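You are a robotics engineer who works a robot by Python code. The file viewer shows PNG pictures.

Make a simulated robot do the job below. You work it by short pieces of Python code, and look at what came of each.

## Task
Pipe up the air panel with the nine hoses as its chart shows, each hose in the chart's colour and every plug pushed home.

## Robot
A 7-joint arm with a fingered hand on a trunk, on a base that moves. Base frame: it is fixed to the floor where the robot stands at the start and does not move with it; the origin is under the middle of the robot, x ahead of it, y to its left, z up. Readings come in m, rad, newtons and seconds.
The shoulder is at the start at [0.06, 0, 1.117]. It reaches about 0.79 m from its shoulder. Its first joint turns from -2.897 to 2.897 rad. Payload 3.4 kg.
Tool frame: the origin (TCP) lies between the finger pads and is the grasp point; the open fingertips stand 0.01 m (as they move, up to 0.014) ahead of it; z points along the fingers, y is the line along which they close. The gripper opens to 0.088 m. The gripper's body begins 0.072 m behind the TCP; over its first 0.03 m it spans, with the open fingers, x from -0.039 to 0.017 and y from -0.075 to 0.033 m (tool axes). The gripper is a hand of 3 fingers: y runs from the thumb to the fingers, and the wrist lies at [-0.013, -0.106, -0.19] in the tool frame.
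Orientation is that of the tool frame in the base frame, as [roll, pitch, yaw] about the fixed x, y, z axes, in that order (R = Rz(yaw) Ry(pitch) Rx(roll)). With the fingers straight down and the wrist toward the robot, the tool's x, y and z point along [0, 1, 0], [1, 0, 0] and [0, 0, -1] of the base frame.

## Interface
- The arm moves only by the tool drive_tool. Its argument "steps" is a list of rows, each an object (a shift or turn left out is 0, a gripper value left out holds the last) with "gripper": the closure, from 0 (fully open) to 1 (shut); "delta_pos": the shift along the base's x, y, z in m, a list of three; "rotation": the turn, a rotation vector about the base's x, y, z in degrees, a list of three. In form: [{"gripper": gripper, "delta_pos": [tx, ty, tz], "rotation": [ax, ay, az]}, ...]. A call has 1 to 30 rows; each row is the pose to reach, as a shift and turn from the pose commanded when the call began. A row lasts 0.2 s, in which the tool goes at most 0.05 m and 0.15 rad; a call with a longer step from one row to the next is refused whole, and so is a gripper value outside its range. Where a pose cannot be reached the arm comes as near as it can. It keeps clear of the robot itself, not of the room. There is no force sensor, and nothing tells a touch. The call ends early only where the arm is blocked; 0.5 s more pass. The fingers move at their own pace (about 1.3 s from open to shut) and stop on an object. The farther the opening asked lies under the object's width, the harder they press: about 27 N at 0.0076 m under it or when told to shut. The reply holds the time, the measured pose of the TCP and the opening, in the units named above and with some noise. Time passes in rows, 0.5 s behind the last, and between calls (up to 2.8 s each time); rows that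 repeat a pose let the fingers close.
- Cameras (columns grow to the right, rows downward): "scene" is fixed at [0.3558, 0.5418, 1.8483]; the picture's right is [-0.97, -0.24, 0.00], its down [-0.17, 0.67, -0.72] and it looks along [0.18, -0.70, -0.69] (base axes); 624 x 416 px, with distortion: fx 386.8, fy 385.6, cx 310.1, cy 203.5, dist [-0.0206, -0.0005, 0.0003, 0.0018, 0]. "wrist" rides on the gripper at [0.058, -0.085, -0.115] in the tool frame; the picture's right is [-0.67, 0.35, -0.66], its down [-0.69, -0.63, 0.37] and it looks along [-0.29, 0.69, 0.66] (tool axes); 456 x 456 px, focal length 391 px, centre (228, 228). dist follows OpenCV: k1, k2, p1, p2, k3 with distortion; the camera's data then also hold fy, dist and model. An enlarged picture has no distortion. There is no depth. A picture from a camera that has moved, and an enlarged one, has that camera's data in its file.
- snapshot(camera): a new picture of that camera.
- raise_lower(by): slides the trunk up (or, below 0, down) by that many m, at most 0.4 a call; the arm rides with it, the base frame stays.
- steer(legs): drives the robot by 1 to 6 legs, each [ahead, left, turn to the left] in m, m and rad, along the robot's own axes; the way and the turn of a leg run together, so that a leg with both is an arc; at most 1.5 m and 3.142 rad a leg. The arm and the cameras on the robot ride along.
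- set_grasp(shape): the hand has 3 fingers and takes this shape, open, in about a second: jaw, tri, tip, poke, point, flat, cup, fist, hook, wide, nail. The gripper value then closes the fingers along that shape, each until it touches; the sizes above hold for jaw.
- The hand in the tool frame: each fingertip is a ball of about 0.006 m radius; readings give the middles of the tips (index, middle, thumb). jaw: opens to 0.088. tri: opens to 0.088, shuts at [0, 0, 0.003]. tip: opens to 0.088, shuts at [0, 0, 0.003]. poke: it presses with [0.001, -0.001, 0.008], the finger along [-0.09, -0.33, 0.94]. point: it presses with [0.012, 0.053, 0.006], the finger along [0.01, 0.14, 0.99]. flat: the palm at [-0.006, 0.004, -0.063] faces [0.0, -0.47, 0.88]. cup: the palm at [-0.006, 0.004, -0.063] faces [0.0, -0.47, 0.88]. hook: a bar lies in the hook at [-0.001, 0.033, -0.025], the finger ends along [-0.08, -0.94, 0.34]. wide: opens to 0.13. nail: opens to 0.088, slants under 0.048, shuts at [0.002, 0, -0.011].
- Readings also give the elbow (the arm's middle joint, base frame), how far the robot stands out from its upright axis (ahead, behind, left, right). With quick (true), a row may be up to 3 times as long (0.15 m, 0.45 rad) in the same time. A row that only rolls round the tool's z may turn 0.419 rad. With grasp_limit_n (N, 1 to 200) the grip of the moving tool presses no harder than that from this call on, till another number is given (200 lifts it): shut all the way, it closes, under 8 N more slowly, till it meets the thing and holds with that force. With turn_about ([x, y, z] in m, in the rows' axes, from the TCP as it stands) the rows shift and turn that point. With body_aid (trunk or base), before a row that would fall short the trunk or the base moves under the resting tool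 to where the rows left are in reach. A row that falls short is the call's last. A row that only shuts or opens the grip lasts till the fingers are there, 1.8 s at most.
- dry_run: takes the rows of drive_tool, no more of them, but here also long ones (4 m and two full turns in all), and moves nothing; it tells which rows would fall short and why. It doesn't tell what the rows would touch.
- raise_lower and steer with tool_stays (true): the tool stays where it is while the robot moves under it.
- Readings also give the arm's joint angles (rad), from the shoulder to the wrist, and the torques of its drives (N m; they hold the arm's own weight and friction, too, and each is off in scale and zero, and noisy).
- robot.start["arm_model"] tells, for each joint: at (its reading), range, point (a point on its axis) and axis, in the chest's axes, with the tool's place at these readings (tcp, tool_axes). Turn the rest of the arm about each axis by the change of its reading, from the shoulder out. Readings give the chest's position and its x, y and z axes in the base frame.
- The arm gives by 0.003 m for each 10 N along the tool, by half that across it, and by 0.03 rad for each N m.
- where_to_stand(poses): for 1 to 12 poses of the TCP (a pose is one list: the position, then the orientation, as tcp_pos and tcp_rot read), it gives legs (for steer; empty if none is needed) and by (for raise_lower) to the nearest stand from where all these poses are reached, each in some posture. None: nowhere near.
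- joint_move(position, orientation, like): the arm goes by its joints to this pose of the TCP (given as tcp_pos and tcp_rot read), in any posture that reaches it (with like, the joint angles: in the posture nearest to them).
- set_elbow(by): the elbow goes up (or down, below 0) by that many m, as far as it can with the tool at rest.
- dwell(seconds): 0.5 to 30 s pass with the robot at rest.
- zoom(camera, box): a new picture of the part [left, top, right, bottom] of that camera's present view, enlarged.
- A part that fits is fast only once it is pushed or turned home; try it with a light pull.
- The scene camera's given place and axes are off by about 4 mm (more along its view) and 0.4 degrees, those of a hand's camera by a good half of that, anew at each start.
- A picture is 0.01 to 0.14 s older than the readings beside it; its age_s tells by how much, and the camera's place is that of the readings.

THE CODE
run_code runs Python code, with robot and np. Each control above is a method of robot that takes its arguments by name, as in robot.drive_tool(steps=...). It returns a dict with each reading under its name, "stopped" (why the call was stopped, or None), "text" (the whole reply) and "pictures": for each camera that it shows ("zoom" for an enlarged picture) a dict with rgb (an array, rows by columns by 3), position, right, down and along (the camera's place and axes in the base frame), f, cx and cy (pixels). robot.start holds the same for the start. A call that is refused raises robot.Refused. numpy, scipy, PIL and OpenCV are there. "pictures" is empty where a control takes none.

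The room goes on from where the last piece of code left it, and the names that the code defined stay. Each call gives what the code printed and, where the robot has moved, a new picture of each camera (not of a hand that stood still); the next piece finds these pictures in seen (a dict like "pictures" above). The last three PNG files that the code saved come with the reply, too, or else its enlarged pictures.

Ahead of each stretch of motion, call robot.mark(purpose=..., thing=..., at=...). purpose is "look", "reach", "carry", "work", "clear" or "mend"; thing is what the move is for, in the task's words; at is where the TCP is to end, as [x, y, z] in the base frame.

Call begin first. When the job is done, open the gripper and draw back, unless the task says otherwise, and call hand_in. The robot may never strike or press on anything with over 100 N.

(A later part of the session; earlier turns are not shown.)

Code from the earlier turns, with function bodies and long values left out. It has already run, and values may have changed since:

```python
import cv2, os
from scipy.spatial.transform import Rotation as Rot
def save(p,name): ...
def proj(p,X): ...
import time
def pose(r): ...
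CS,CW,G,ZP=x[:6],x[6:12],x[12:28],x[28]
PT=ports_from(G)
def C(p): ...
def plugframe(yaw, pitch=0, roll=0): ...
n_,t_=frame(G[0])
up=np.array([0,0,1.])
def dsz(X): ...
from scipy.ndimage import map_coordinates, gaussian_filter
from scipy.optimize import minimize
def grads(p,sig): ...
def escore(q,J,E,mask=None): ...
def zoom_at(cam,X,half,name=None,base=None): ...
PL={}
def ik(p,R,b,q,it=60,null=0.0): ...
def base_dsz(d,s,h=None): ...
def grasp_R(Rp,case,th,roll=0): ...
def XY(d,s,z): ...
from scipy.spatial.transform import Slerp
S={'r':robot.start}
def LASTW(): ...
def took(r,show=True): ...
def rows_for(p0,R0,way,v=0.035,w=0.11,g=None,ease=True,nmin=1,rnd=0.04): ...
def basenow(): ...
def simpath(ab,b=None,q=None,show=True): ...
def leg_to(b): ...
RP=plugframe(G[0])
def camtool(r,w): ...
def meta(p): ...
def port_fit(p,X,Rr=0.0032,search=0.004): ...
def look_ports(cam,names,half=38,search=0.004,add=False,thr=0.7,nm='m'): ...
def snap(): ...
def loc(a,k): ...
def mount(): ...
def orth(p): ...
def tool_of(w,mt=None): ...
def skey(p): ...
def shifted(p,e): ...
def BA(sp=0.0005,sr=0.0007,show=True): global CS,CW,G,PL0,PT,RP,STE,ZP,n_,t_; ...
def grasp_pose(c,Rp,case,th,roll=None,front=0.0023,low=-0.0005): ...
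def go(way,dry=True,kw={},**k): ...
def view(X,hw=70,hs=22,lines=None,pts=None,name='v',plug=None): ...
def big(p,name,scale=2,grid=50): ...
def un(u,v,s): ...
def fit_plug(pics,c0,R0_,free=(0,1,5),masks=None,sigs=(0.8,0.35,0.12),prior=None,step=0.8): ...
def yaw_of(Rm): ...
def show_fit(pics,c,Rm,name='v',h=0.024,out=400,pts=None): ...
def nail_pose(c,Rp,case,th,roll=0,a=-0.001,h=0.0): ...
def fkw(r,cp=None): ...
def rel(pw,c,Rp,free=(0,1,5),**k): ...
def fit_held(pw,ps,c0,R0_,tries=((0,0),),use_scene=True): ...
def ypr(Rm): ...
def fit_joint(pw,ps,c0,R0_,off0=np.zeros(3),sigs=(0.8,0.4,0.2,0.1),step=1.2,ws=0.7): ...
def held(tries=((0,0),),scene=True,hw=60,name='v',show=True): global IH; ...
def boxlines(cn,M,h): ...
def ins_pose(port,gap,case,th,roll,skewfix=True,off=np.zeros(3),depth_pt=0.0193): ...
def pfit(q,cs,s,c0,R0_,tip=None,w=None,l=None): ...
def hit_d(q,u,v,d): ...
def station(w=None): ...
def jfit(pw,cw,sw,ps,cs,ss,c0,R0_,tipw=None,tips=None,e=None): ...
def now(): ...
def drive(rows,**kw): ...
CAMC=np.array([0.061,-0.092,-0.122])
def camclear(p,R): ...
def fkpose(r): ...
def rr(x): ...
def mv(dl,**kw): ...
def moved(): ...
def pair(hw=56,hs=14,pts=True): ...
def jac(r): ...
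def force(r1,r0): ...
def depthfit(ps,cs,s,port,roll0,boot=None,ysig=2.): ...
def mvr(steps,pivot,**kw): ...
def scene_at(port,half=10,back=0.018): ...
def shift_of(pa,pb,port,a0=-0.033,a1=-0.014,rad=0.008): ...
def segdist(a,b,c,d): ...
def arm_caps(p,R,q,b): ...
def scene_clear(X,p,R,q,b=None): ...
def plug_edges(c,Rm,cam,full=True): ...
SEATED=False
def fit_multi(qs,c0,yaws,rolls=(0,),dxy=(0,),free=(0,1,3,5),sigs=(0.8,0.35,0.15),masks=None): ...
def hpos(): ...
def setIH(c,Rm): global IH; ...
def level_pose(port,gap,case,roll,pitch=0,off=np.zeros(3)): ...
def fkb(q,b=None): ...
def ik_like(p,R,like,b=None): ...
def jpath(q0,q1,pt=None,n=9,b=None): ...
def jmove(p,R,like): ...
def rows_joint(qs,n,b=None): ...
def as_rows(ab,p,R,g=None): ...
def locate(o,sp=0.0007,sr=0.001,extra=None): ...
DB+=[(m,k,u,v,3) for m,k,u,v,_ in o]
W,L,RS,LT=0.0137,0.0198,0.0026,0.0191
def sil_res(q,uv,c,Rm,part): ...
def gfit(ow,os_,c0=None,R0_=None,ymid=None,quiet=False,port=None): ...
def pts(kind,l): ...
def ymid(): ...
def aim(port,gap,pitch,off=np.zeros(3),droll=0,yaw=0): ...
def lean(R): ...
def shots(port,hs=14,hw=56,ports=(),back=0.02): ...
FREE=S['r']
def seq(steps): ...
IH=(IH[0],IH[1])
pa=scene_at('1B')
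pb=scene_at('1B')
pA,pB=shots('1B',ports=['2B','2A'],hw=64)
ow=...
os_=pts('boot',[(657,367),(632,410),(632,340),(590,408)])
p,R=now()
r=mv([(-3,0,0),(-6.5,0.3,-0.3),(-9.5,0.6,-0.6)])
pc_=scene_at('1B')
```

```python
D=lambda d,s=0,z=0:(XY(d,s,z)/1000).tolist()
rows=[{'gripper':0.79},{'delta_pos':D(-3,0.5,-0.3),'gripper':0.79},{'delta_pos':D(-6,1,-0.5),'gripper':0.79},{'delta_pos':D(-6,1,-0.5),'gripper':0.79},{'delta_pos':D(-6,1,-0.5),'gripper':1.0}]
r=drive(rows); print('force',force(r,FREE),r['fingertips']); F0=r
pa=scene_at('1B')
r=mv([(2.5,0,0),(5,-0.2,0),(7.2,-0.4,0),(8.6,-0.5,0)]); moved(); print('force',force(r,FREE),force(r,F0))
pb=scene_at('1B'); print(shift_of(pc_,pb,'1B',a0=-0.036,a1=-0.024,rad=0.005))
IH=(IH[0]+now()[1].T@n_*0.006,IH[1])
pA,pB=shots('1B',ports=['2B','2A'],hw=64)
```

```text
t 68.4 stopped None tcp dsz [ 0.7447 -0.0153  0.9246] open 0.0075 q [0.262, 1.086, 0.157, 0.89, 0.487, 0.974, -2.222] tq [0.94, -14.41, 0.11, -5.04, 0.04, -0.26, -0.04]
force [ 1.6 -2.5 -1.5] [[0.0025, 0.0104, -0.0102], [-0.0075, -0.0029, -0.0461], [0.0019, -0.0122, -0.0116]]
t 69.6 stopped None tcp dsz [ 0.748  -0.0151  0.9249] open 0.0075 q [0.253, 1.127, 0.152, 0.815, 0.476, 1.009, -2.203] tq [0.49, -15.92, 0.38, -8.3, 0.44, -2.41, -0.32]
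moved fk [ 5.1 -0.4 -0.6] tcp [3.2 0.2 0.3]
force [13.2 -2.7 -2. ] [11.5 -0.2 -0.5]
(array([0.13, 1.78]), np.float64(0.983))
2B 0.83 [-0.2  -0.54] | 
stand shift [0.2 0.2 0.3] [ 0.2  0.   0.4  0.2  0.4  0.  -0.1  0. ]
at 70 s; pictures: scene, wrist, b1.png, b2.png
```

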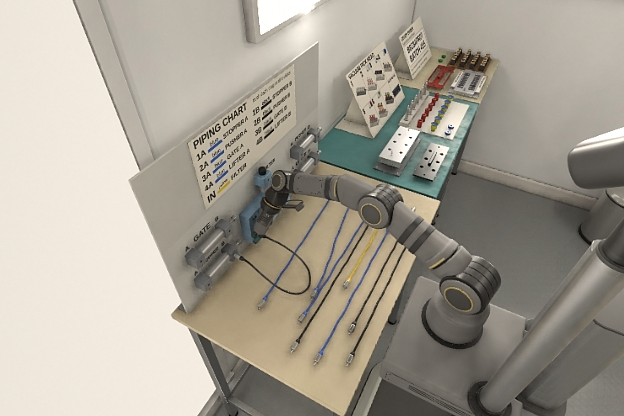

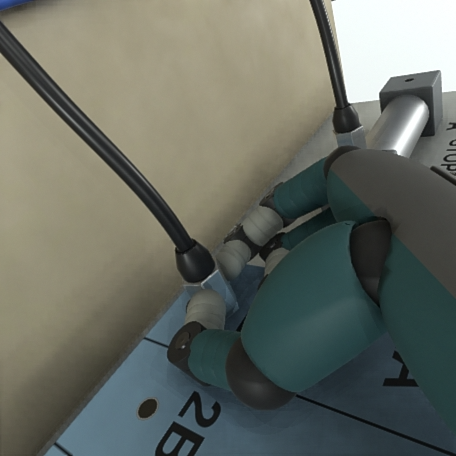

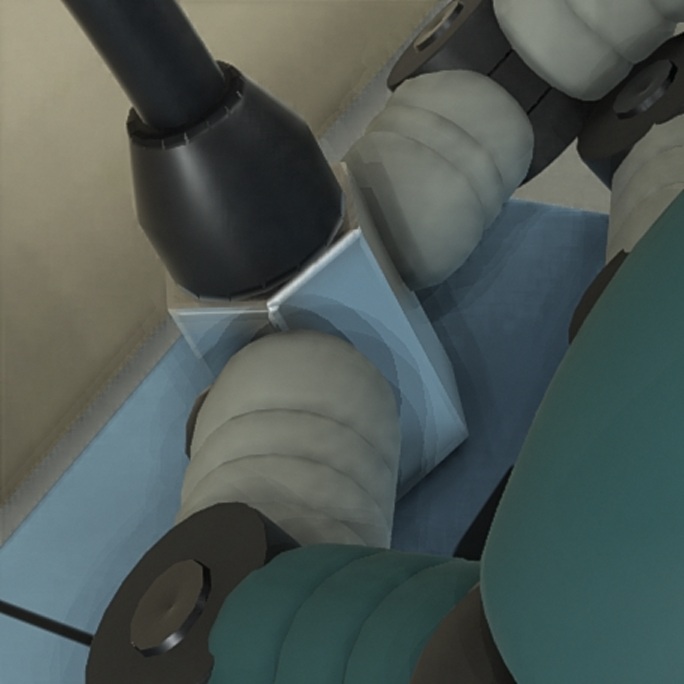

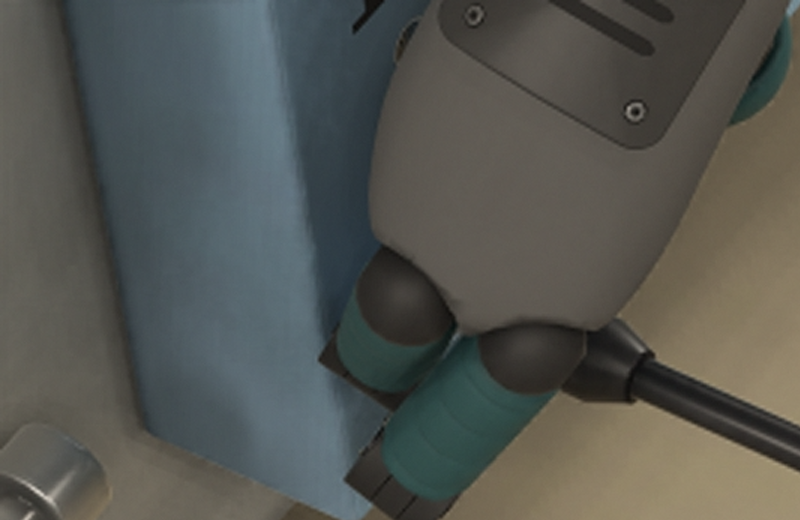

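```python
r=mv([(1.4,0,0),(2.8,0,0),(4.2,0,0)]); moved(); print('force',force(r,FREE),force(r,F0),r['fingertips'])
pc_=scene_at('1B'); print(shift_of(pb,pc_,'1B',a0=-0.036,a1=-0.024,rad=0.005))
pA,pB=shots('1B',ports=['2B','2A'],hw=64)
```

```text
t 70.5 stopped None tcp dsz [ 0.7512 -0.0157  0.926 ] open 0.0079 q [0.244, 1.152, 0.148, 0.768, 0.471, 1.028, -2.189] tq [-0.34, -16.72, 1.21, -9.57, 0.9, -3.67, -0.44]
moved fk [3.6 1.5 0.1] tcp [ 3.3 -0.6  1.1]
force [20.3 -1.5 -2.9] [18.5  1.  -1.5] [[0.0025, 0.0104, -0.0102], [-0.0082, -0.0017, -0.0489], [0.0051, -0.0118, -0.0121]]
(array([1.28, 0.35]), np.float64(0.992))
2B 0.83 [-0.04  1.36] | 
stand shift [-0.6 -0.1 -0.6] [-0.4 -0.2 -0.8  0.  -0.9  0.   0.2  0. ]
at 70 s; pictures: scene, wrist, b1.png, b2.png
```

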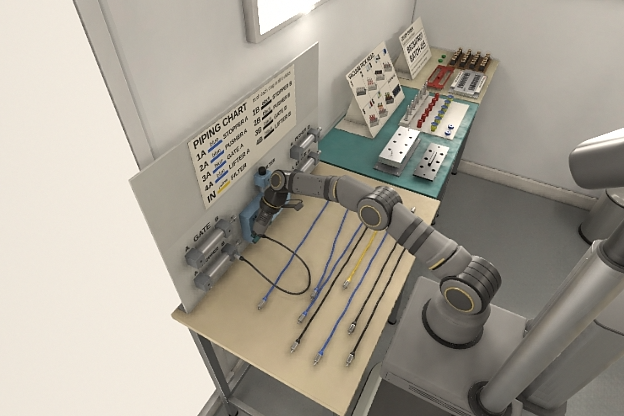

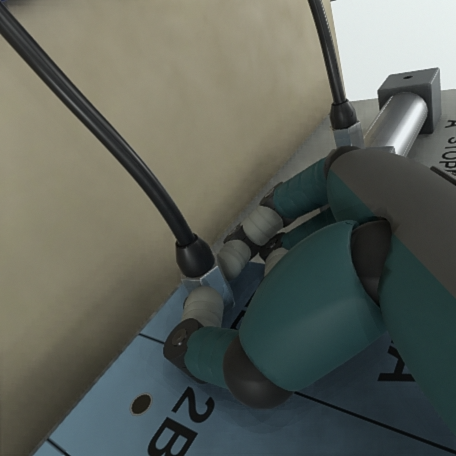

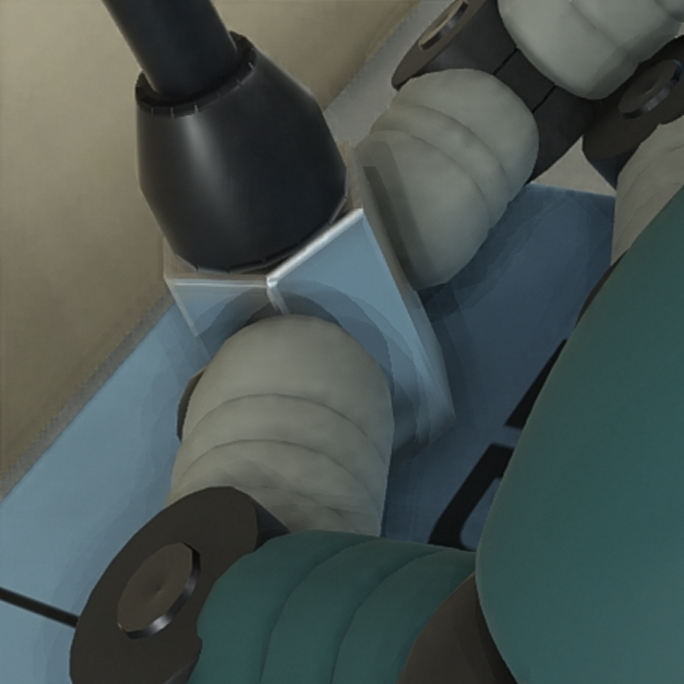

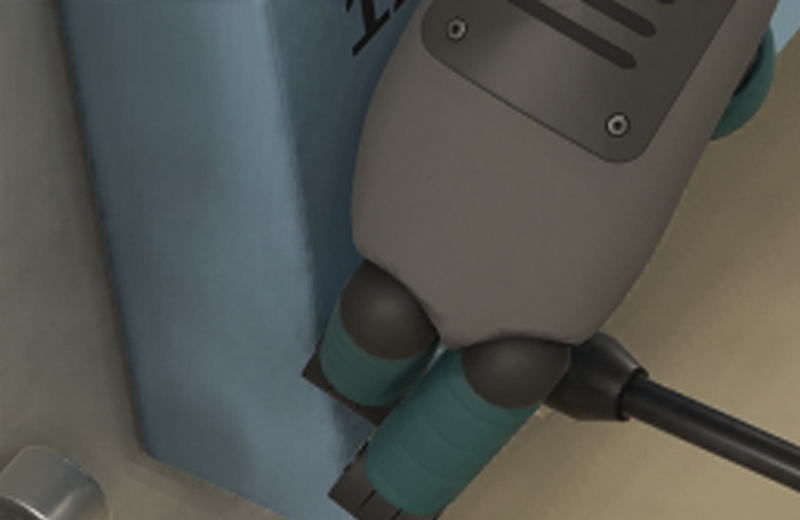

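```python
ow=[('b',2,269,279),('b',1,361,208),('b',0,351,146),('b',3,165,279),('f',1,455,421)]+pts('boot',[(135,98),(140,185),(175,258),(247,37),(318,102),(345,165)])
os_=pts('boot',[(647,372),(622,419),(623,345),(582,418)])
c,Rm=gfit((pA,1.5,ow),(pB,1.5,os_),port='1B')
dep=(c+Rm[:,0]*LT-PT['1B'])@n_
if dep>0.0085:
    r=mv([(-4,0,0),(-8,0.4,0),(-11,0.6,0),(-12.3,0.7,0)]); print('force',force(r,F0))
    pd=scene_at('1B'); print(shift_of(pc_,pd,'1B',a0=-0.036,a1=-0.024,rad=0.005))
    save(np.hstack([pc_['rgb'][:,150:550],pd['rgb'][:,150:550]]),'v')
```

```text
res [-0.4  0.5  0.6  0.3 -1.  -1.8  0.6 -0.2  0.2  1.   0.4  0.4  1.4  0.2  0.9  0.8  0.1  0.  -0.5 -0.4 -0.7  0.6 -0.   0.2]
plug [ 0.7438 -0.0149  0.9318] ypr [-0.8  0.5 17.9] | in hand [ 4.3 -0.7 -8.3] tilt 24.6 skew -2.8
tip - port [ 9.3 -0.6  0.7] scene off [0.3 0.1 0.1]
t 71.6 stopped None tcp dsz [ 0.748  -0.0163  0.9241] open 0.0066 q [0.234, 1.096, 0.099, 0.869, 0.543, 0.986, -2.238] tq [-0.75, -11.53, 0.05, -2.88, -0.09, 1.22, 0.11]
force [-5.8  2.3 -2.1]
(array([-1.64,  0.07]), np.float64(0.993))
at 72 s; pictures: scene, wrist, v.png
```

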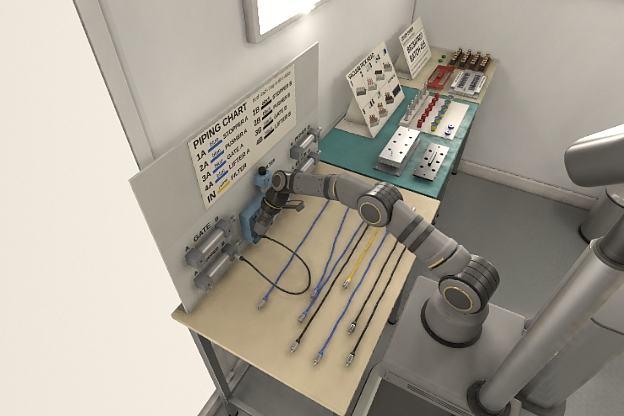

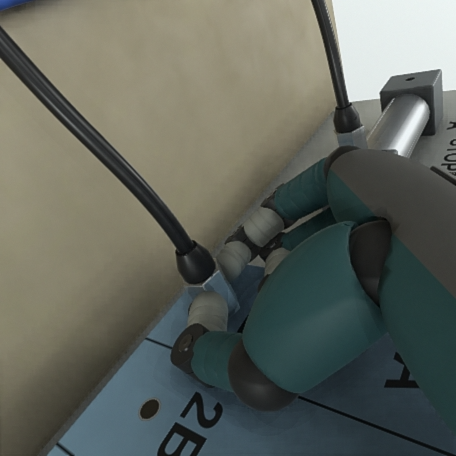

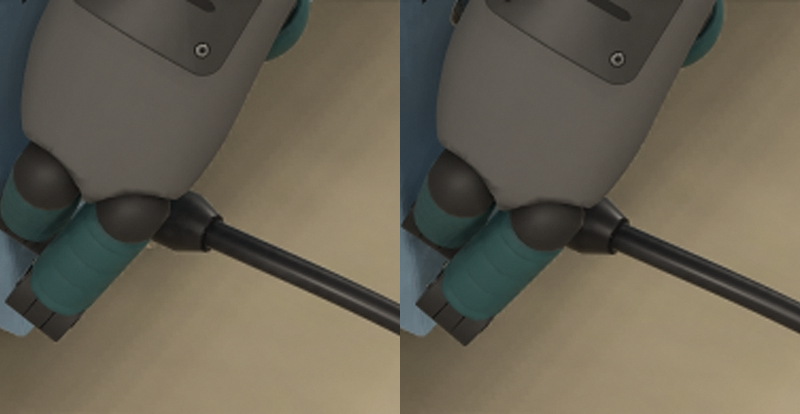

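```python
pA,pB=shots('1B',ports=['2B','2A'],hw=64)
os.remove('b2.png')
pS=scene_at('STB',10,0.012); big(pS,'b3',1.2)
```

```text
2B 0.83 [-0.41 -0.36] | 
stand shift [0.1 0.4 0.2] [ 0.2 -0.1  0.3  0.5  0.3  0.1 -0.1  0.1]
at 72 s; pictures: b1.png, b3.png
```

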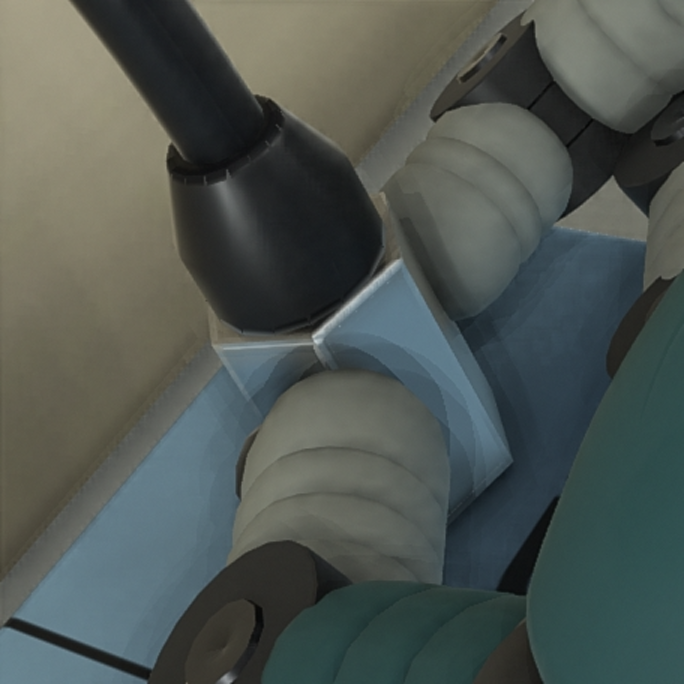

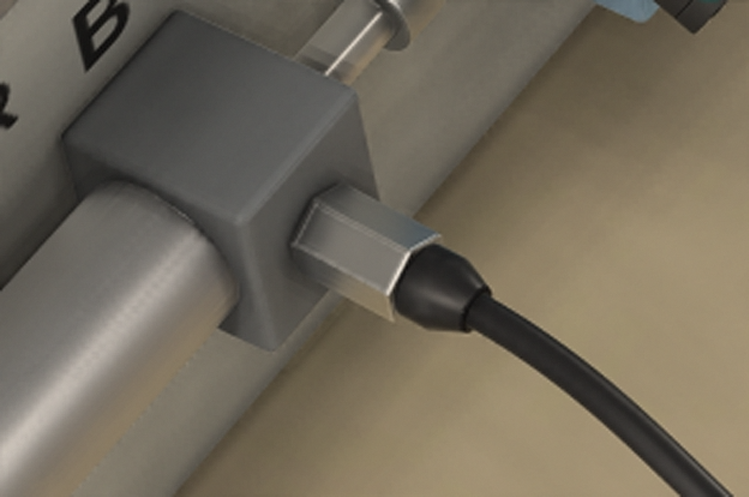

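```python
ow=[('b',2,315,339),('b',1,401,261),('b',0,385,193),('b',3,212,345),('f',1,513,461)]+pts('boot',[(168,165),(180,255),(215,322),(275,100),(350,160),(378,212)])
c,Rm=gfit((pA,1.5,ow),None,port='1B',quiet=True)
r=mv([(1.5,0,0),(2.6,0,0)]); print('force',force(r,F0))
pe=scene_at('1B'); print(shift_of(pd,pe,'1B',a0=-0.036,a1=-0.024,rad=0.005),shift_of(pc_,pe,'1B',a0=-0.036,a1=-0.024,rad=0.005))
save(np.hstack([pd['rgb'][:,150:550],pe['rgb'][:,150:550]]),'v')
```

```text
plug [ 0.7432 -0.0159  0.9308] ypr [ 2.5  2.8 15.6] | in hand [ 2.3 -1.4 -8.4] tilt 22.0 skew 0.4
tip - port [ 8.5 -0.5  0.4] scene off [0. 0. 0.]
t 72.1 stopped None tcp dsz [ 0.7482 -0.0162  0.9241] open 0.0067 q [0.23, 1.103, 0.098, 0.859, 0.541, 0.991, -2.234] tq [-1.12, -12.43, 0.71, -3.63, 0.06, 0.81, 0.12]
force [-3.6  2.9 -1.5]
(array([-0.04,  0.02]), np.float64(1.0)) (array([-1.68,  0.08]), np.float64(0.993))
at 72 s; pictures: scene, wrist, v.png
```

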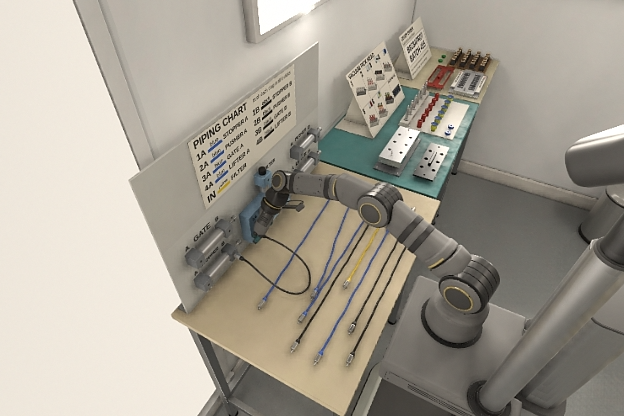

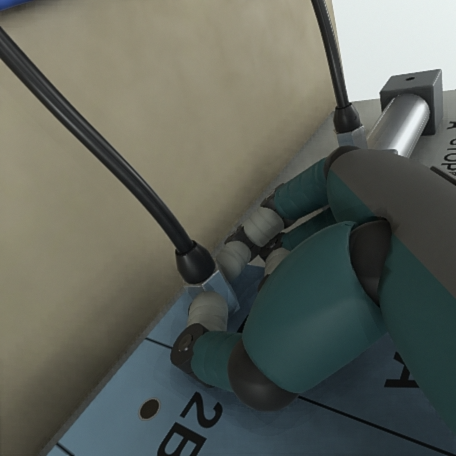

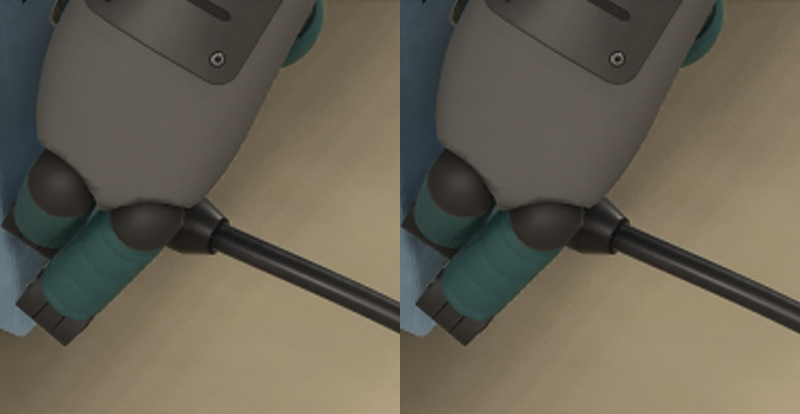

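```python
def find_plug(c0,yaw0,half=18,wide=False,name='v0',show=True):
    ps=zoom_at('scene',c0,half); q=C(ps)
    c,Rp,sc=fit_multi([q],np.array([c0[0],c0[1],ZP]),yaw0+np.radians([-6,0,6] if wide else [0]),rolls=(0,),dxy=(-0.0012,0,0.0012),free=(0,1,5),sigs=(1.2,0.6,0.3,0.15) if wide else (0.6,0.3,0.15))
    print('plug on table',dsz(c),ypr(Rp),round(sc,2))
    if show: show_fit([q],c,Rp,h=0.04,out=300,name=name)
    return c,Rp
def rows_q(qs,b=None,v=0.04,w=0.125,dq=0.22):
    """poses along a rounded path of postures"""
    qs=np.array(qs,float); T=np.concatenate([[0],np.cumsum(np.linalg.norm(np.diff(qs,axis=0),axis=1)+1e-6)]); tt=np.linspace(0,T[-1],121)
    Q=np.stack([np.interp(tt,T,qs[:,k]) for k in range(7)],1)
    if len(qs)>2:
        h=max(2,int(0.8*np.diff(T).min()/T[-1]*120)); h=min(h,22); B=np.vstack([2*Q[0]-Q[h:0:-1],Q,2*Q[-1]-Q[-2:-h-2:-1]]); k=np.hanning(2*h+1); k/=k.sum()
        Q=np.stack([np.convolve(B[:,j],k,'valid') for j in range(7)],1)
    F=[fkb(q,b) for q in Q]; cst=[0]
    for i in range(1,len(Q)):
        cst.append(max(np.linalg.norm(F[i][0]-F[i-1][0])/v,Rot.from_matrix(F[i][1]@F[i-1][1].T).magnitude()/w,np.abs(Q[i]-Q[i-1]).max()/dq))
    cs=np.cumsum(cst); N=int(np.ceil(cs[-1]+1.3)); sp=np.ones(N)
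    if N>=4: sp[[0,-1]]=0.45; sp[[1,-2]]=0.9
    Qs=[np.array([np.interp(x,cs,Q[:,k]) for k in range(7)]) for x in np.cumsum(sp)/sp.sum()*cs[-1]]
    return [fkb(q,b)[:2] for q in Qs],Qs
HAND=[((0.002,0.014,-0.0105),0.008),((0.002,-0.018,-0.011),0.008),((0.001,-0.036,-0.011),0.009),((0.003,0.032,-0.035),0.009),((-0.008,0.003,-0.028),0.008),((-0.005,0.013,-0.07),0.018),((0,-0.038,-0.06),0.014),((-0.013,-0.055,-0.122),0.034),((-0.013,-0.106,-0.19),0.045),(tuple(CAMC),0.016)]
def extent(ab):
    X=np.array([[dsz(p+R@np.array(a)) for a,_ in HAND] for p,R in ab]); rr=np.array([r for _,r in HAND])
    return (X[...,0]+rr).max(1),(X[...,2]-rr).min(1)
def plan_q(way,likes,b=None,q0=None,show=True,**k):
    """way: poses; likes: posture for each (None: nearest to the one before)"""
    q0=np.array(S['r']['joint angles']) if q0 is None else q0; qs=[q0]
    pn,Rn=now(); x0,R0_,_=fkb(q0,b); dp=x0-pn; dR=R0_@Rn.T   # the model's own offset
    for (p,R),lk in zip(way,likes):
        q,e=ik_like(p+dp,dR@R,qs[-1] if lk is None else np.array(lk,float),b)
        if e>1e-3: print('IK error',round(e,4),np.round(q,2))
        qs.append(q)
    ab,Qs=rows_q(qs,b,**k); ab=[(p-dp,dR.T@R) for p,R in ab]; dm,zm=extent(ab)
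    if show:
        print(len(ab),'rows; postures',[np.round(q,2).tolist() for q in qs[1:]]); print(' front',np.round(dm,3)[::2],'\n low',np.round(zm,3)[::2])
    return ab
def run(ab,g=None,pre=[],**kw):
    p,R=now(); rows=pre+as_rows(ab,p,R,g); r=None
    d=robot.dry_run(steps=rows[:30])['text']
    if not d.startswith('every'): print(d); return None
    if len(rows)>30: print('too long',len(rows)); return None
    r=drive(rows,**kw); pn,Rn=now()
    print('  err mm',np.round(dsz(pn-ab[-1][0])*1000,1),np.round(dsz(pose(r)[0]-ab[-1][0])*1000,1),'deg',np.round(np.degrees(dsz(Rot.from_matrix(Rn@ab[-1][1].T).as_rotvec())),1)); return r
c,Rp=find_plug(PL['b1L'][0],PL['b1L'][1])
pg,Rg=nail_pose(c,Rp,'A',22,roll=-2,a=-0.002,h=0.009)
p,R=now(); pr=p-n_*0.015-R[:,2]*0.04
Rm_=Slerp([0,1],Rot.from_matrix([R,Rg]))(0.5).as_matrix()
ab=plan_q([(pr,R),(XY(0.64,0.07,1.02),Rm_),(pg+up*0.05,Rg),(pg,Rg)],[None,[0.05,0.65,0.1,1.55,0.0,0.3,-0.3],[-0.3,0.7,-0.1,1.8,-0.6,-0.3,1.3],None])
```

```text
plug on table [0.6254 0.1598 0.8686] [93.3 -0.   0. ] 0.39
23 rows; postures [[0.25, 0.87, 0.12, 1.16, 0.56, 0.93, -2.27], [0.75, 0.57, 0.84, 1.73, 0.26, 0.52, -1.17], [-0.15, 0.58, -0.0, 1.94, -1.15, -0.27, 1.45], [-0.26, 0.74, -0.12, 1.9, -0.89, -0.38, 1.24]]
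 front [0.744 0.712 0.698 0.684 0.667 0.673 0.682 0.69  0.692 0.686 0.671 0.667] 
 low [0.934 0.962 0.976 0.995 1.014 0.986 0.96  0.943 0.931 0.923 0.916 0.868]
at 72 s; pictures: v0.png
```

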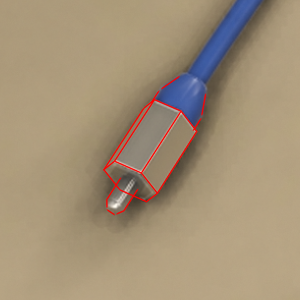

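```python
pr=p-n_*0.025-R[:,2]*0.06
ab=plan_q([(pr,R),(pg+up*0.085,Rg),(pg,Rg)],[None,[-0.2,0.55,0.0,1.9,-0.9,-0.25,1.3],None])
print(np.round([dsz(a[0]) for a in ab[::2]],3).tolist())
robot.mark(purpose='clear',thing='black hose, plug in 1B',at=[float(a) for a in pr])
r=drive([{'delta_pos':D(1.2),'gripper':0.70},{'delta_pos':D(1.2),'gripper':0.70}])
robot.mark(purpose='reach',thing='blue hose, plug for STOPPER A',at=[float(a) for a in pg-up*0.008])
r=run(ab)
def pre_look(c,Rp,free=(0,1,3,5),ports=()):
    if ports:
        o=look_ports('wrist',ports,search=0.005,half=40,nm=None,thr=0.78)
        if o: locate(o)
    pw=shifted(zoom_at('wrist',c,62),S['e']); c2,R2=rel(pw,c,Rp,free=free)
    p,R=now(); show_fit([C(pw)],c2,R2,h=0.032,out=380,pts=p+np.array(S['r']['fingertips'])[[0,2]]@R.T); return c2,R2
c2,R2=pre_look(c,Rp)
pS=scene_at('1B',10,0.012); save(pS['rgb'][60:360,120:520],'b3')
```

```text
25 rows; postures [[0.26, 0.76, 0.12, 1.28, 0.57, 0.92, -2.28], [-0.19, 0.49, -0.04, 1.94, -1.47, -0.26, 1.8], [-0.37, 0.75, -0.25, 1.9, -0.93, -0.43, 1.34]]
 front [0.744 0.7   0.692 0.696 0.702 0.711 0.721 0.726 0.723 0.71  0.686 0.665 0.667] 
 low [0.935 0.966 0.954 0.945 0.943 0.945 0.95  0.956 0.954 0.953 0.952 0.912 0.868]
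[[0.74, -0.014, 0.937], [0.694, -0.012, 0.969], [0.682, -0.025, 0.957], [0.675, -0.035, 0.95], [0.674, -0.04, 0.948], [0.678, -0.036, 0.949], [0.686, -0.02, 0.952], [0.691, 0.008, 0.955], [0.689, 0.047, 0.957], [0.676, 0.091, 0.957], [0.648, 0.137, 0.954], [0.624, 0.165, 0.911], [0.627, 0.16, 0.867]]
t 73.3 stopped None tcp dsz [ 0.7485 -0.0144  0.9238] open 0.0273 q [0.23, 1.114, 0.098, 0.843, 0.539, 0.998, -2.231] tq [-0.31, -14.6, 0.73, -5.33, 0.27, 0.05, 0.01]
t 78.8 stopped None tcp dsz [0.6268 0.1612 0.868 ] open 0.0268 q [0.496, 0.923, 0.742, 1.888, 0.579, -0.211, -0.728] tq [-0.05, -9.95, 3.54, -2.98, -0.18, -0.17, 0.01]
  err mm [ 2.6 -0.6  1. ] [0.2 0.8 0.7] deg [-0.2  0.3  0.2]
plug [0.6273 0.1586 0.8686] [ 1.384  0.    -0.071] 0.37 tips mm [[-2.4, -21.5, 8.8], [-3.0, 17.2, 12.3]]
at 79 s; pictures: scene, wrist, v.png, b3.png
```

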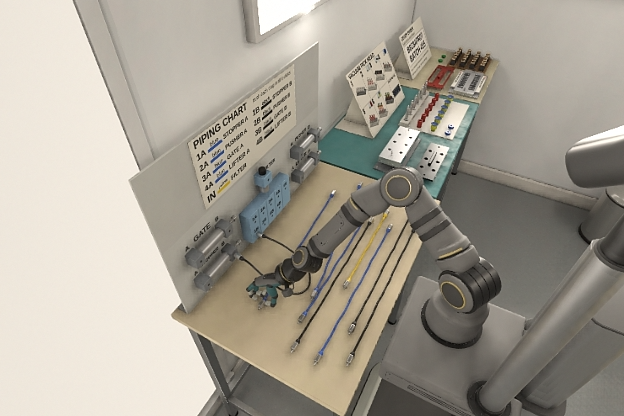

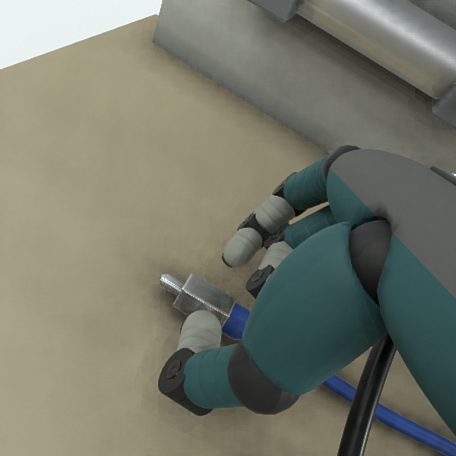

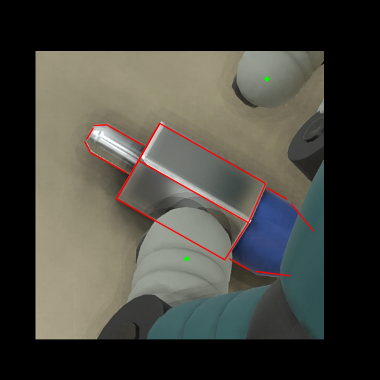

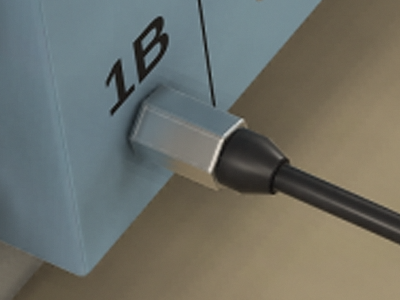

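```python
def close_on(c,Rp,case,th,roll,a=-0.002,h=0.0003):
    Rp=plugframe(yaw_of(Rp)); pg,Rg=nail_pose(c,Rp,case,th,roll=roll,a=a,h=h)
    p,R=now(); dz=(pose(S['r'])[0]-p)[2]/2; pg=pg-up*dz
    ab=[((pg*0.75+p*0.25)*[1,1,0]+up*(pg[2]+0.004),Rg),(pg,Rg),(pg,Rg)]
    rows=as_rows(ab,p,R); rows+=[dict(rows[-1],gripper=1.0)]
    r=drive(rows,grasp_limit_n=5); print(r['fingertips'],'err',np.round(dsz(now()[0]-pg)*1000,1),np.round(dsz(pose(r)[0]-pg)*1000,1))
    global IH
    p,R=now(); IH=(np.array([0.0015,-0.002,-0.009])+R.T@Rp[:,0]*-a,R.T@Rp); return r
r=close_on(c2*0.7+c*0.3+0.3*(now()[0]-pose(S['r'])[0])*[1,1,0],R2,'A',22,-2)
held(scene=False,name='v0')
if r['opening']>0.006:
    robot.mark(purpose='carry',thing='blue hose, plug for STOPPER A',at=[float(a) for a in PT['STA']-n_*0.05])
    r=drive([{'delta_pos':[0,0,z],'gripper':1.0} for z in (0.002,0.005,0.012,0.024,0.036)],grasp_limit_n=27); print(r['fingertips'])
    held(scene=False,tries=[(0,0),(8,0)])
```

```text
t 81.3 stopped None tcp dsz [0.6262 0.1595 0.859 ] open 0.0092 q [0.522, 0.963, 0.763, 1.888, 0.534, -0.23, -0.73] tq [-0.03, -10.24, 3.29, -2.71, -0.1, -0.08, -0.03]
[[0.0024, 0.0089, -0.0097], [-0.0073, -0.0035, -0.045], [0.0015, -0.0141, -0.012]] err [-2.   0.8 -0.2] [-2.3  0.3  0.2]
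plug [0.6233 0.1601 0.8683] ypr [95.2  0.3 -4.9] off [0. 0. 0.] sc 0.43 | in hand [ 4.  -2.9 -9. ] tilt 21.7 skew -1.2
t 82.9 stopped None tcp dsz [0.6268 0.1578 0.8944] open 0.0073 q [0.503, 0.819, 0.742, 1.925, 0.609, -0.155, -0.702] tq [-0.66, -10.46, 3.26, -3.48, -0.02, -0.04, 0.02]
[[0.0036, 0.0093, -0.0097], [-0.0071, -0.0019, -0.0491], [0.0023, -0.0132, -0.0108]]
plug [0.6238 0.1589 0.9032] ypr [95.1  8.  -4.7] off [0. 0. 0.] sc 0.37 | in hand [ 4.4 -2.2 -8.4] tilt 14.0 skew -0.8
at 83 s; pictures: scene, wrist, v0.png, v.png
```

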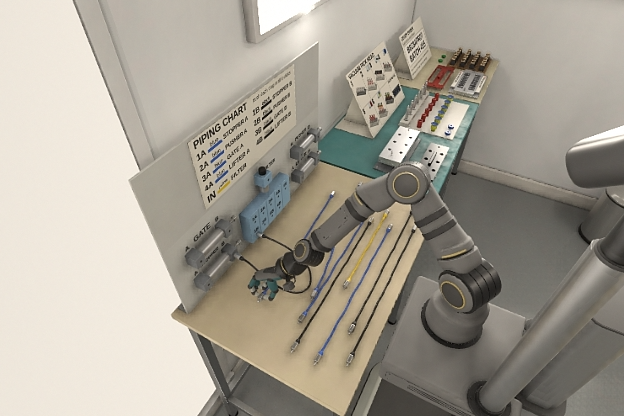

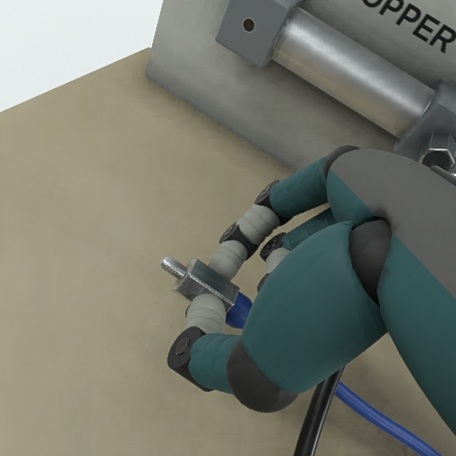

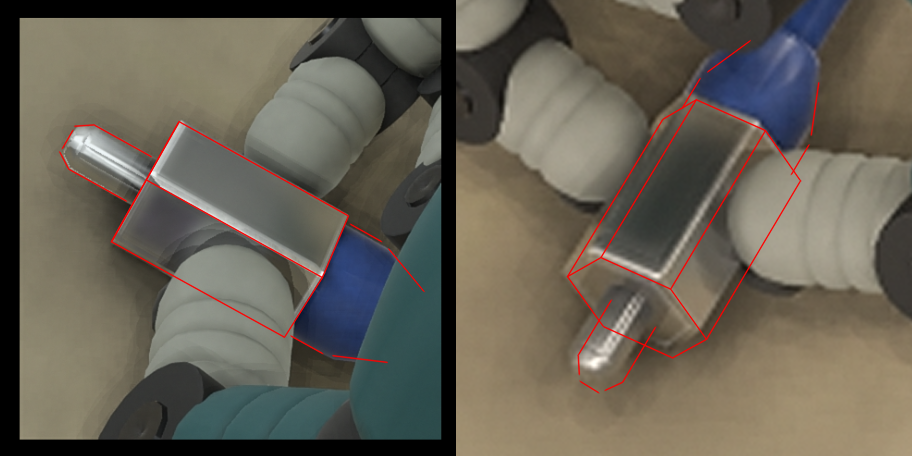

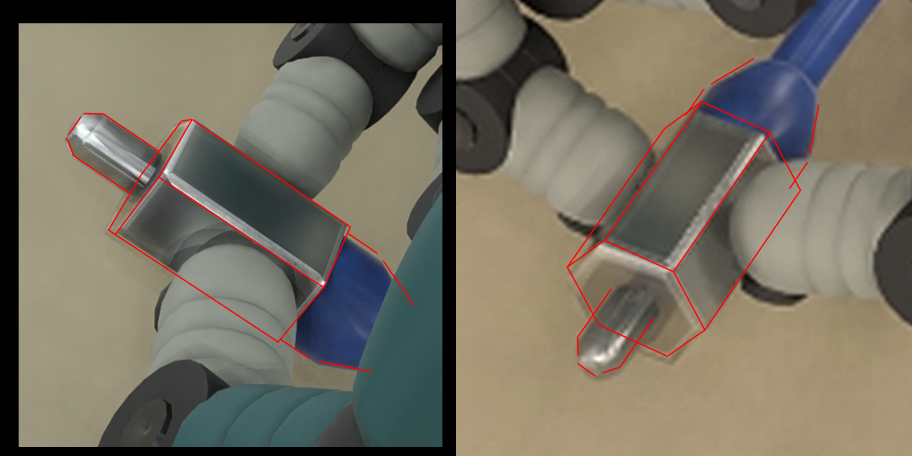

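```python
from scipy.spatial import ConvexHull
def bootP(p,col):
    im=np.asarray(p['rgb']).astype(np.float32); R_,G_,B_=im[...,0],im[...,1],im[...,2]; sg=lambda x:1/(1+np.exp(-np.clip(x,-30,30)))
    if col=='b': return sg((B_/(R_+G_+6)-0.80)/0.04)
    if col=='y': return sg((((R_+G_)/2-B_)/(R_+G_+B_+6)-0.21)/0.02)
    return sg((66-im.max(2))/7)*sg((16-(im.max(2)-im.min(2)))/3)
_an=np.linspace(0,2*np.pi,24,endpoint=False)
BOOT=np.vstack([np.stack([np.full(24,a),r*np.cos(_an),r*np.sin(_an)],1) for a,r in((-0.0102,0.0063),(-0.016,0.0063),(-0.022,0.0039))])
def bscore(q,Pm,c,Rm,dpx):
    uv=proj(q,BOOT@Rm.T+c); hv_=ConvexHull(uv).vertices; A=uv[hv_]; B=np.roll(A,-1,0); D=B-A; ln=np.linalg.norm(D,axis=1)
    nrm=np.stack([D[:,1],-D[:,0]],1)/ln[:,None]; w=ln.copy()
    if Rm[:,0]@(q['position']-c)>-0.25*np.linalg.norm(q['position']-c): w[(hv_<24)&(np.roll(hv_,-1)<24)]=0
    f=np.array([.17,.5,.83])[None,:,None]; M=A[:,None]+D[:,None]*f
    g=lambda X:map_coordinates(Pm,[X[...,1].ravel(),X[...,0].ravel()],order=1,mode='nearest').reshape(len(A),3).mean(1)
    return ((g(M-nrm[:,None]*dpx)-g(M+nrm[:,None]*dpx))*w).sum()/ln.sum()
def auto(col,port=None,inhole=False,use_w=True,use_s=True,tilts=(None,),pri=True,show=True,hw=62,sigs=(0.7,0.35,0.15),name='v',ports=(),back=0,ws=0.6):
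    """joint fit of the held plug in both cameras"""
    global SEATED
    if ports:
        o=look_ports('wrist',ports,search=0.005,half=40,nm=None,thr=0.78)
        if o: locate(o); DB.extend([(m,k,u,v,3) for m,k,u,v,_ in o])
    p,R=now(); c0=p+R@IH[0]-n_*back; R00=R@IH[1]; SEATED=inhole
    pw=zoom_at('wrist',c0,hw); ps=zoom_at('scene',c0-R00[:,0]*0.004,16); S['pw'],S['ps']=pw,ps
    qw,qs=C(shifted(pw,S['e'])),C(ps); E2=np.array([qs['right'],qs['down']]).T
    ppw,pps=[q['f']/np.linalg.norm(c0-q['position'])/1000 for q in(qw,qs)]
    Pw,Ps=bootP(pw,col),bootP(ps,col)
    pre={sg:(grads(qw,max(0.8,sg*ppw)),grads(qs,max(1,sg*pps)),cv2.GaussianBlur(Pw,(0,0),max(.8,sg*ppw)),cv2.GaussianBlur(Ps,(0,0),max(1,sg*pps))) for sg in sigs}
    best=None
    for tl in tilts:
        R0_=R00
        if tl is not None:
            a=IH[1][:,0]; sx=np.sign(a[0]); a2=np.array([sx*np.cos(np.radians(tl)),a[1],np.sin(np.radians(tl))]); R0_=R@Rot.align_vectors([a2],[a])[0].as_matrix()@IH[1]
        un_=lambda x:(c0+x[:3]/1000,R0_@Rot.from_rotvec(np.radians(3)*x[3:6]).as_matrix(),E2@x[6:8]/1000)
        x=np.zeros(8)
        for sg in sigs:
            Jw,Js,Bw,Bs=pre[sg]
            def f(x):
                c,Rm,o=un_(x); v=0
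                if use_w: v-=escore(qw,Jw,plug_edges(c,Rm,qw['position']))+0.35*bscore(qw,Bw,c,Rm,max(1.5,sg*ppw))
                if use_s: v-=ws*(0.6*escore(qs,Js,plug_edges(c+o,Rm,qs['position']))+0.6*bscore(qs,Bs,c+o,Rm,max(1.5,sg*pps)))
                v+=0.008*(x[6:8]@x[6:8])/0.49
                if pri:
                    h=R.T@(c-p)*1000; v+=0.004*(((h[1]+2.0)/0.8)**2+((h[2]+8.6)/1.3)**2)
                if inhole:
                    X=c+o*0.5; X=X+Rm[:,0]*((PT[port]-X)@n_)/(Rm[:,0]@n_)-PT[port]; v+=0.006*(X@X)/0.0005**2
                return v
            for rep in range(2):
                so=minimize(f,x,method='Nelder-Mead',options=dict(initial_simplex=np.vstack([x,x+np.eye(8)*min(1.2,sg*2.2)*(1 if rep==0 else -0.6)]),xatol=0.04,fatol=3e-4,maxfev=500,adaptive=True)); x=so.x
        if best is None or so.fun<best[0]: best=(so.fun,*un_(x))
    sc,c,Rm,o=best; setIH(c,Rm)
    if port:
        S['tip']=dsz(c+0.5*o+Rm[:,0]*LT-PT[port])*1000; print('score',round(-sc,2),'tip - port',np.round(S['tip'],1),'scene off',np.round(dsz(o)*1000,1),'lean',lean(R))
    S['o']=o
    if show: show_fit([qw,qs],[c,c+o],[Rm,Rm],out=400,h=0.026,name=name)
    SEATED=False
    return c,Rm
def stand_pose(port,gap,case,ln,roll,tilt=8.5,off=np.zeros(3)):
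    """hand leaning back by ln; the plug is taken to lie at 'tilt' in the pinch"""
    R=grasp_R(RP,case,ln,roll); sx=1 if case=='A' else -1
    a=np.array([sx*np.cos(np.radians(tilt)),0,np.sin(np.radians(tilt))]) if tilt is not None else IH[1][:,0]
    return PT[port]-n_*gap+off-R@(IH[0]+a*LT),R
pi_,Ri=stand_pose('STA',0.028,'A',19,38)
for lk in ([-0.3,1.0,0.0,1.0,-0.6,1.0,2.2],[-0.2,1.0,0.2,1.0,2.4,-1.0,-0.9]):
    ab=plan_q([(pi_-n_*0.04+up*0.005,Ri),(pi_,Ri)],[lk,None]); print(np.round([dsz(a[0]) for a in ab[::2]],3).tolist())
    print(robot.dry_run(steps=as_rows(ab,*now()))['text'][:150])
rows,ab=rows_for(*now(),[(pi_-n_*0.04+up*0.005,Ri),(pi_,Ri)],v=0.03,w=0.12); simpath(ab); print(len(ab),robot.dry_run(steps=rows)['text'][:150])
```

```text
18 rows; postures [[-0.26, 0.77, 0.19, 1.37, -0.33, 0.79, 2.37], [-0.25, 0.94, 0.19, 1.1, -0.32, 0.89, 2.3]]
 front [0.668 0.673 0.673 0.672 0.669 0.667 0.682 0.694 0.726] 
 low [0.897 0.902 0.904 0.904 0.904 0.905 0.91  0.921 0.929]
[[0.627, 0.165, 0.896], [0.629, 0.193, 0.902], [0.629, 0.216, 0.907], [0.629, 0.232, 0.91], [0.631, 0.24, 0.913], [0.637, 0.242, 0.915], [0.646, 0.238, 0.92], [0.657, 0.23, 0.93], [0.692, 0.224, 0.937]]
every row is in reach
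fingertips at the last pose, as now bent (base frame): [[0.737, 0.025, 0.939], [0.711, 0.02, 0.972], [0.739, 0.042, 0.952]]
17 rows; postures [[-0.15, 0.79, 0.36, 1.37, 2.64, -0.82, -0.68], [-0.16, 0.96, 0.36, 1.11, 2.65, -0.92, -0.76]]
 front [0.673 0.698 0.715 0.723 0.722 0.712 0.697 0.702 0.739] 
 low [0.896 0.904 0.91  0.915 0.918 0.92  0.923 0.929 0.927]
[[0.633, 0.157, 0.896], [0.66, 0.153, 0.903], [0.681, 0.147, 0.909], [0.695, 0.143, 0.914], [0.7, 0.145, 0.919], [0.698, 0.156, 0.923], [0.687, 0.178, 0.928], [0.672, 0.214, 0.937], [0.706, 0.223, 0.935]]
every row is in reach
fingertips at the last pose, as now bent (base frame): [[0.737, 0.025, 0.939], [0.711, 0.02, 0.972], [0.739, 0.042, 0.952]]
end q [ 0.08  1.1   0.84  1.1   2.16 -1.05 -0.59] err 0.0002 elbow [0.3852 0.0231 1.2154] wrist [0.6319 0.1987 1.1382] sw 0.523 margin [2.38 0.96 1.73 0.65 0.64 0.95 2.02]
18 every row is in reach
fingertips at the last pose, as now bent (base frame): [[0.737, 0.025, 0.939], [0.712, 0.02, 0.972], [0.739, 0.042, 0.952]]
at 83 s; pictures: scene, wrist
```

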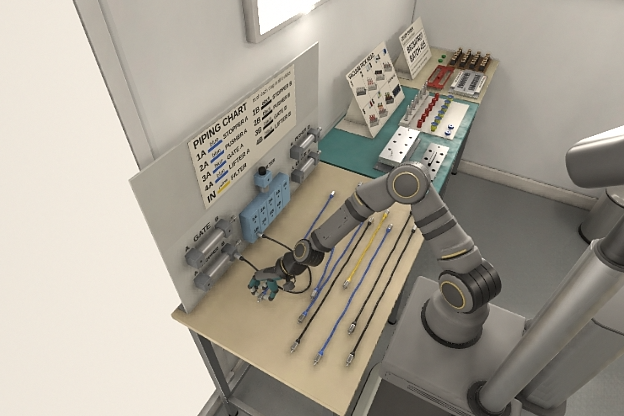

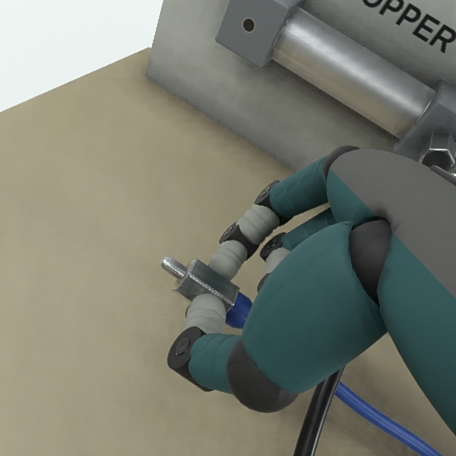

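```python
ab=plan_q([(pi_-n_*0.04+up*0.005,Ri),(pi_,Ri)],[[-0.3,1.0,0.0,1.0,-0.6,1.0,2.2],None],show=False)
robot.mark(purpose='carry',thing='blue hose, plug for STOPPER A',at=[float(a) for a in pi_])
r=run(ab); t0=time.time()
c,Rm=auto('b','STA',tilts=(8.5,13),ports=['STA','1A','2B']); print(time.time()-t0)
```

```text
t 87.7 stopped None tcp dsz [0.706  0.2251 0.9361] open 0.0072 q [-0.705, 1.035, -0.653, 1.086, 0.555, 0.939, 1.885] tq [0.26, -13.36, -3.04, -4.59, -0.1, -0.12, 0.01]
  err mm [0.5 1.7 0.2] [0.5 2.  1.3] deg [-0.1  0.3  0.1]
STA 0.72 [-0.66 -5.08] | 
plug [0.7083 0.2212 0.9434] ypr [-6.1  1.1 45.1] | in hand [ 4.9 -2.3 -7.7] tilt 14.1 skew 4.1
score 0.62 tip - port [-26.2   2.4  -2.5] scene off [0.9 0.5 0. ] lean 18.7
15.82720685005188
at 88 s; pictures: scene, wrist, v.png
```

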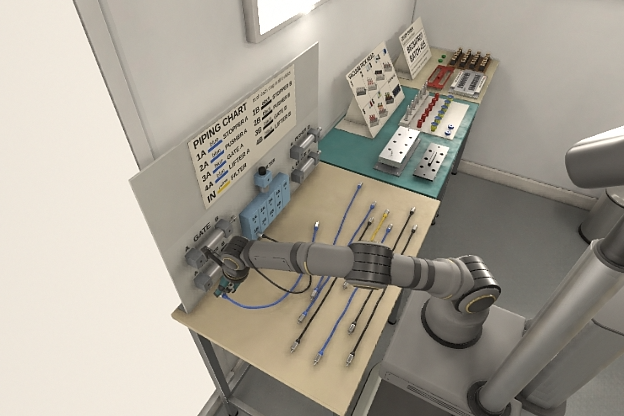

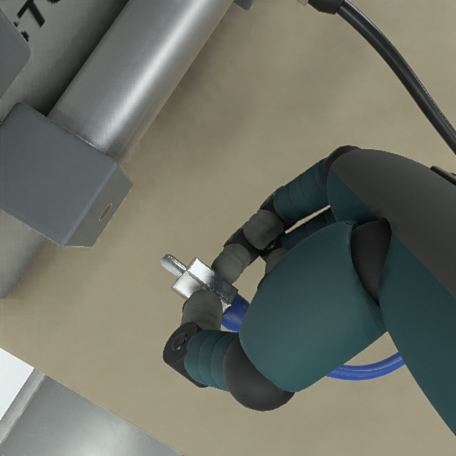

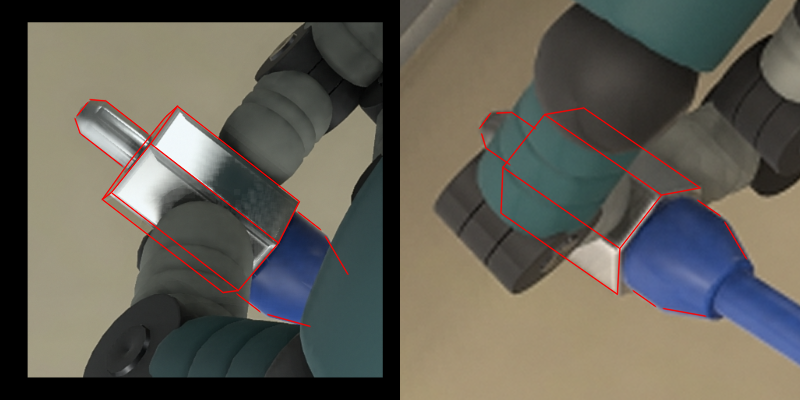

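```python
def fuse():
    """add the second pose reading to the stand's estimate (when no port was sighted)"""
    p,R=tool_of(S['w']); S['e']=np.concatenate([(pose(S['r'])[0]-p)*0.5,np.zeros(3)])
o=look_ports('wrist',['STA'],search=0.008,half=40,nm=None,thr=0.65)
if o:
    locate(o); c,Rm=auto('b','STA',show=False,sigs=(0.3,0.15))
pi_,Ri=aim('STA',0.003,3,yaw=-1.5,off=-S['o']*0.5); print(lean(Ri),camclear(pi_+n_*0.0143,Ri))
simpath([(pi_+n_*0.02,Ri)])
```

```text
STA 0.72 [-0.66 -5.11] | 
stand shift [0.9 0.6 0.2] [-0.6  0.   1.5  0.6  0.3  0.1 -0.3  0. ]
plug [0.7092 0.2219 0.9434] ypr [-6.1  0.9 45.1] | in hand [ 4.8 -2.2 -7.5] tilt 14.2 skew 4.2
score 0.64 tip - port [-25.8   2.8  -2.5] scene off [-0.  -0.1  0.1] lean 18.7
17.5 [0.7736 0.2126 1.1007]
end q [-0.54  1.21 -0.63  0.73  0.56  1.04  1.84] err 0.0001 elbow [0.3685 0.1312 1.184 ] wrist [0.6717 0.1915 1.138 ] sw 0.558 margin [2.32 0.85 1.94 0.69 2.3  0.97 1.16]
at 88 s; pictures: 377_zoom.png, 378_zoom.png, 379_zoom.png
```

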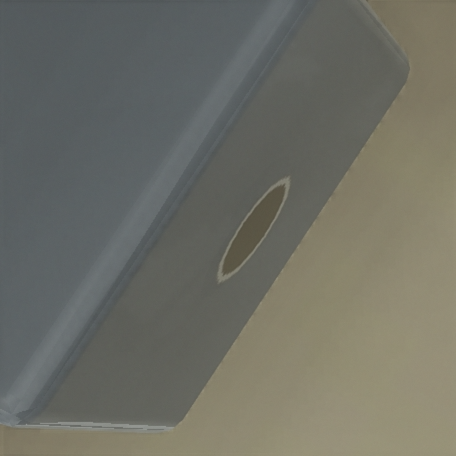

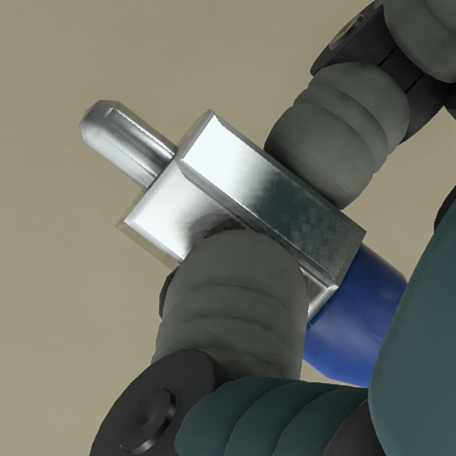

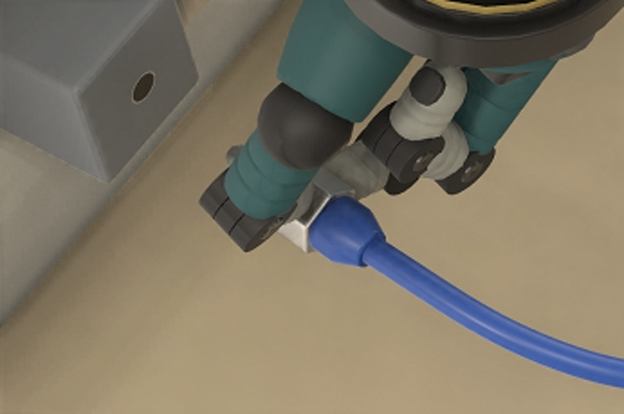

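```python
r=go([(pi_-n_*0.008,Ri),(pi_,Ri)],v=0.012,rnd=0.006); FREE=r; fuse()
c,Rm=auto('b','STA',sigs=(0.5,0.25,0.15))
```

```text
t 89.1 stopped None tcp dsz [0.7295 0.2205 0.9383] open 0.0064 q [-0.63, 1.087, -0.628, 0.967, 0.557, 0.944, 1.805] tq [0.17, -13.74, -2.48, -4.79, -0.08, -0.16, -0.04]
  err mm [-1.  -1.3  1.3] deg [-0.06  0.02 -0.04]
plug [0.731  0.217  0.9456] ypr [ 0.8  4.9 45. ] | in hand [ 4.3 -1.9 -6.7] tilt 14.2 skew 1.2
score 0.65 tip - port [-3.8  0.6  0.8] scene off [ 0.3  0.6 -0.4] lean 17.5
at 89 s; pictures: scene, wrist, v.png
```

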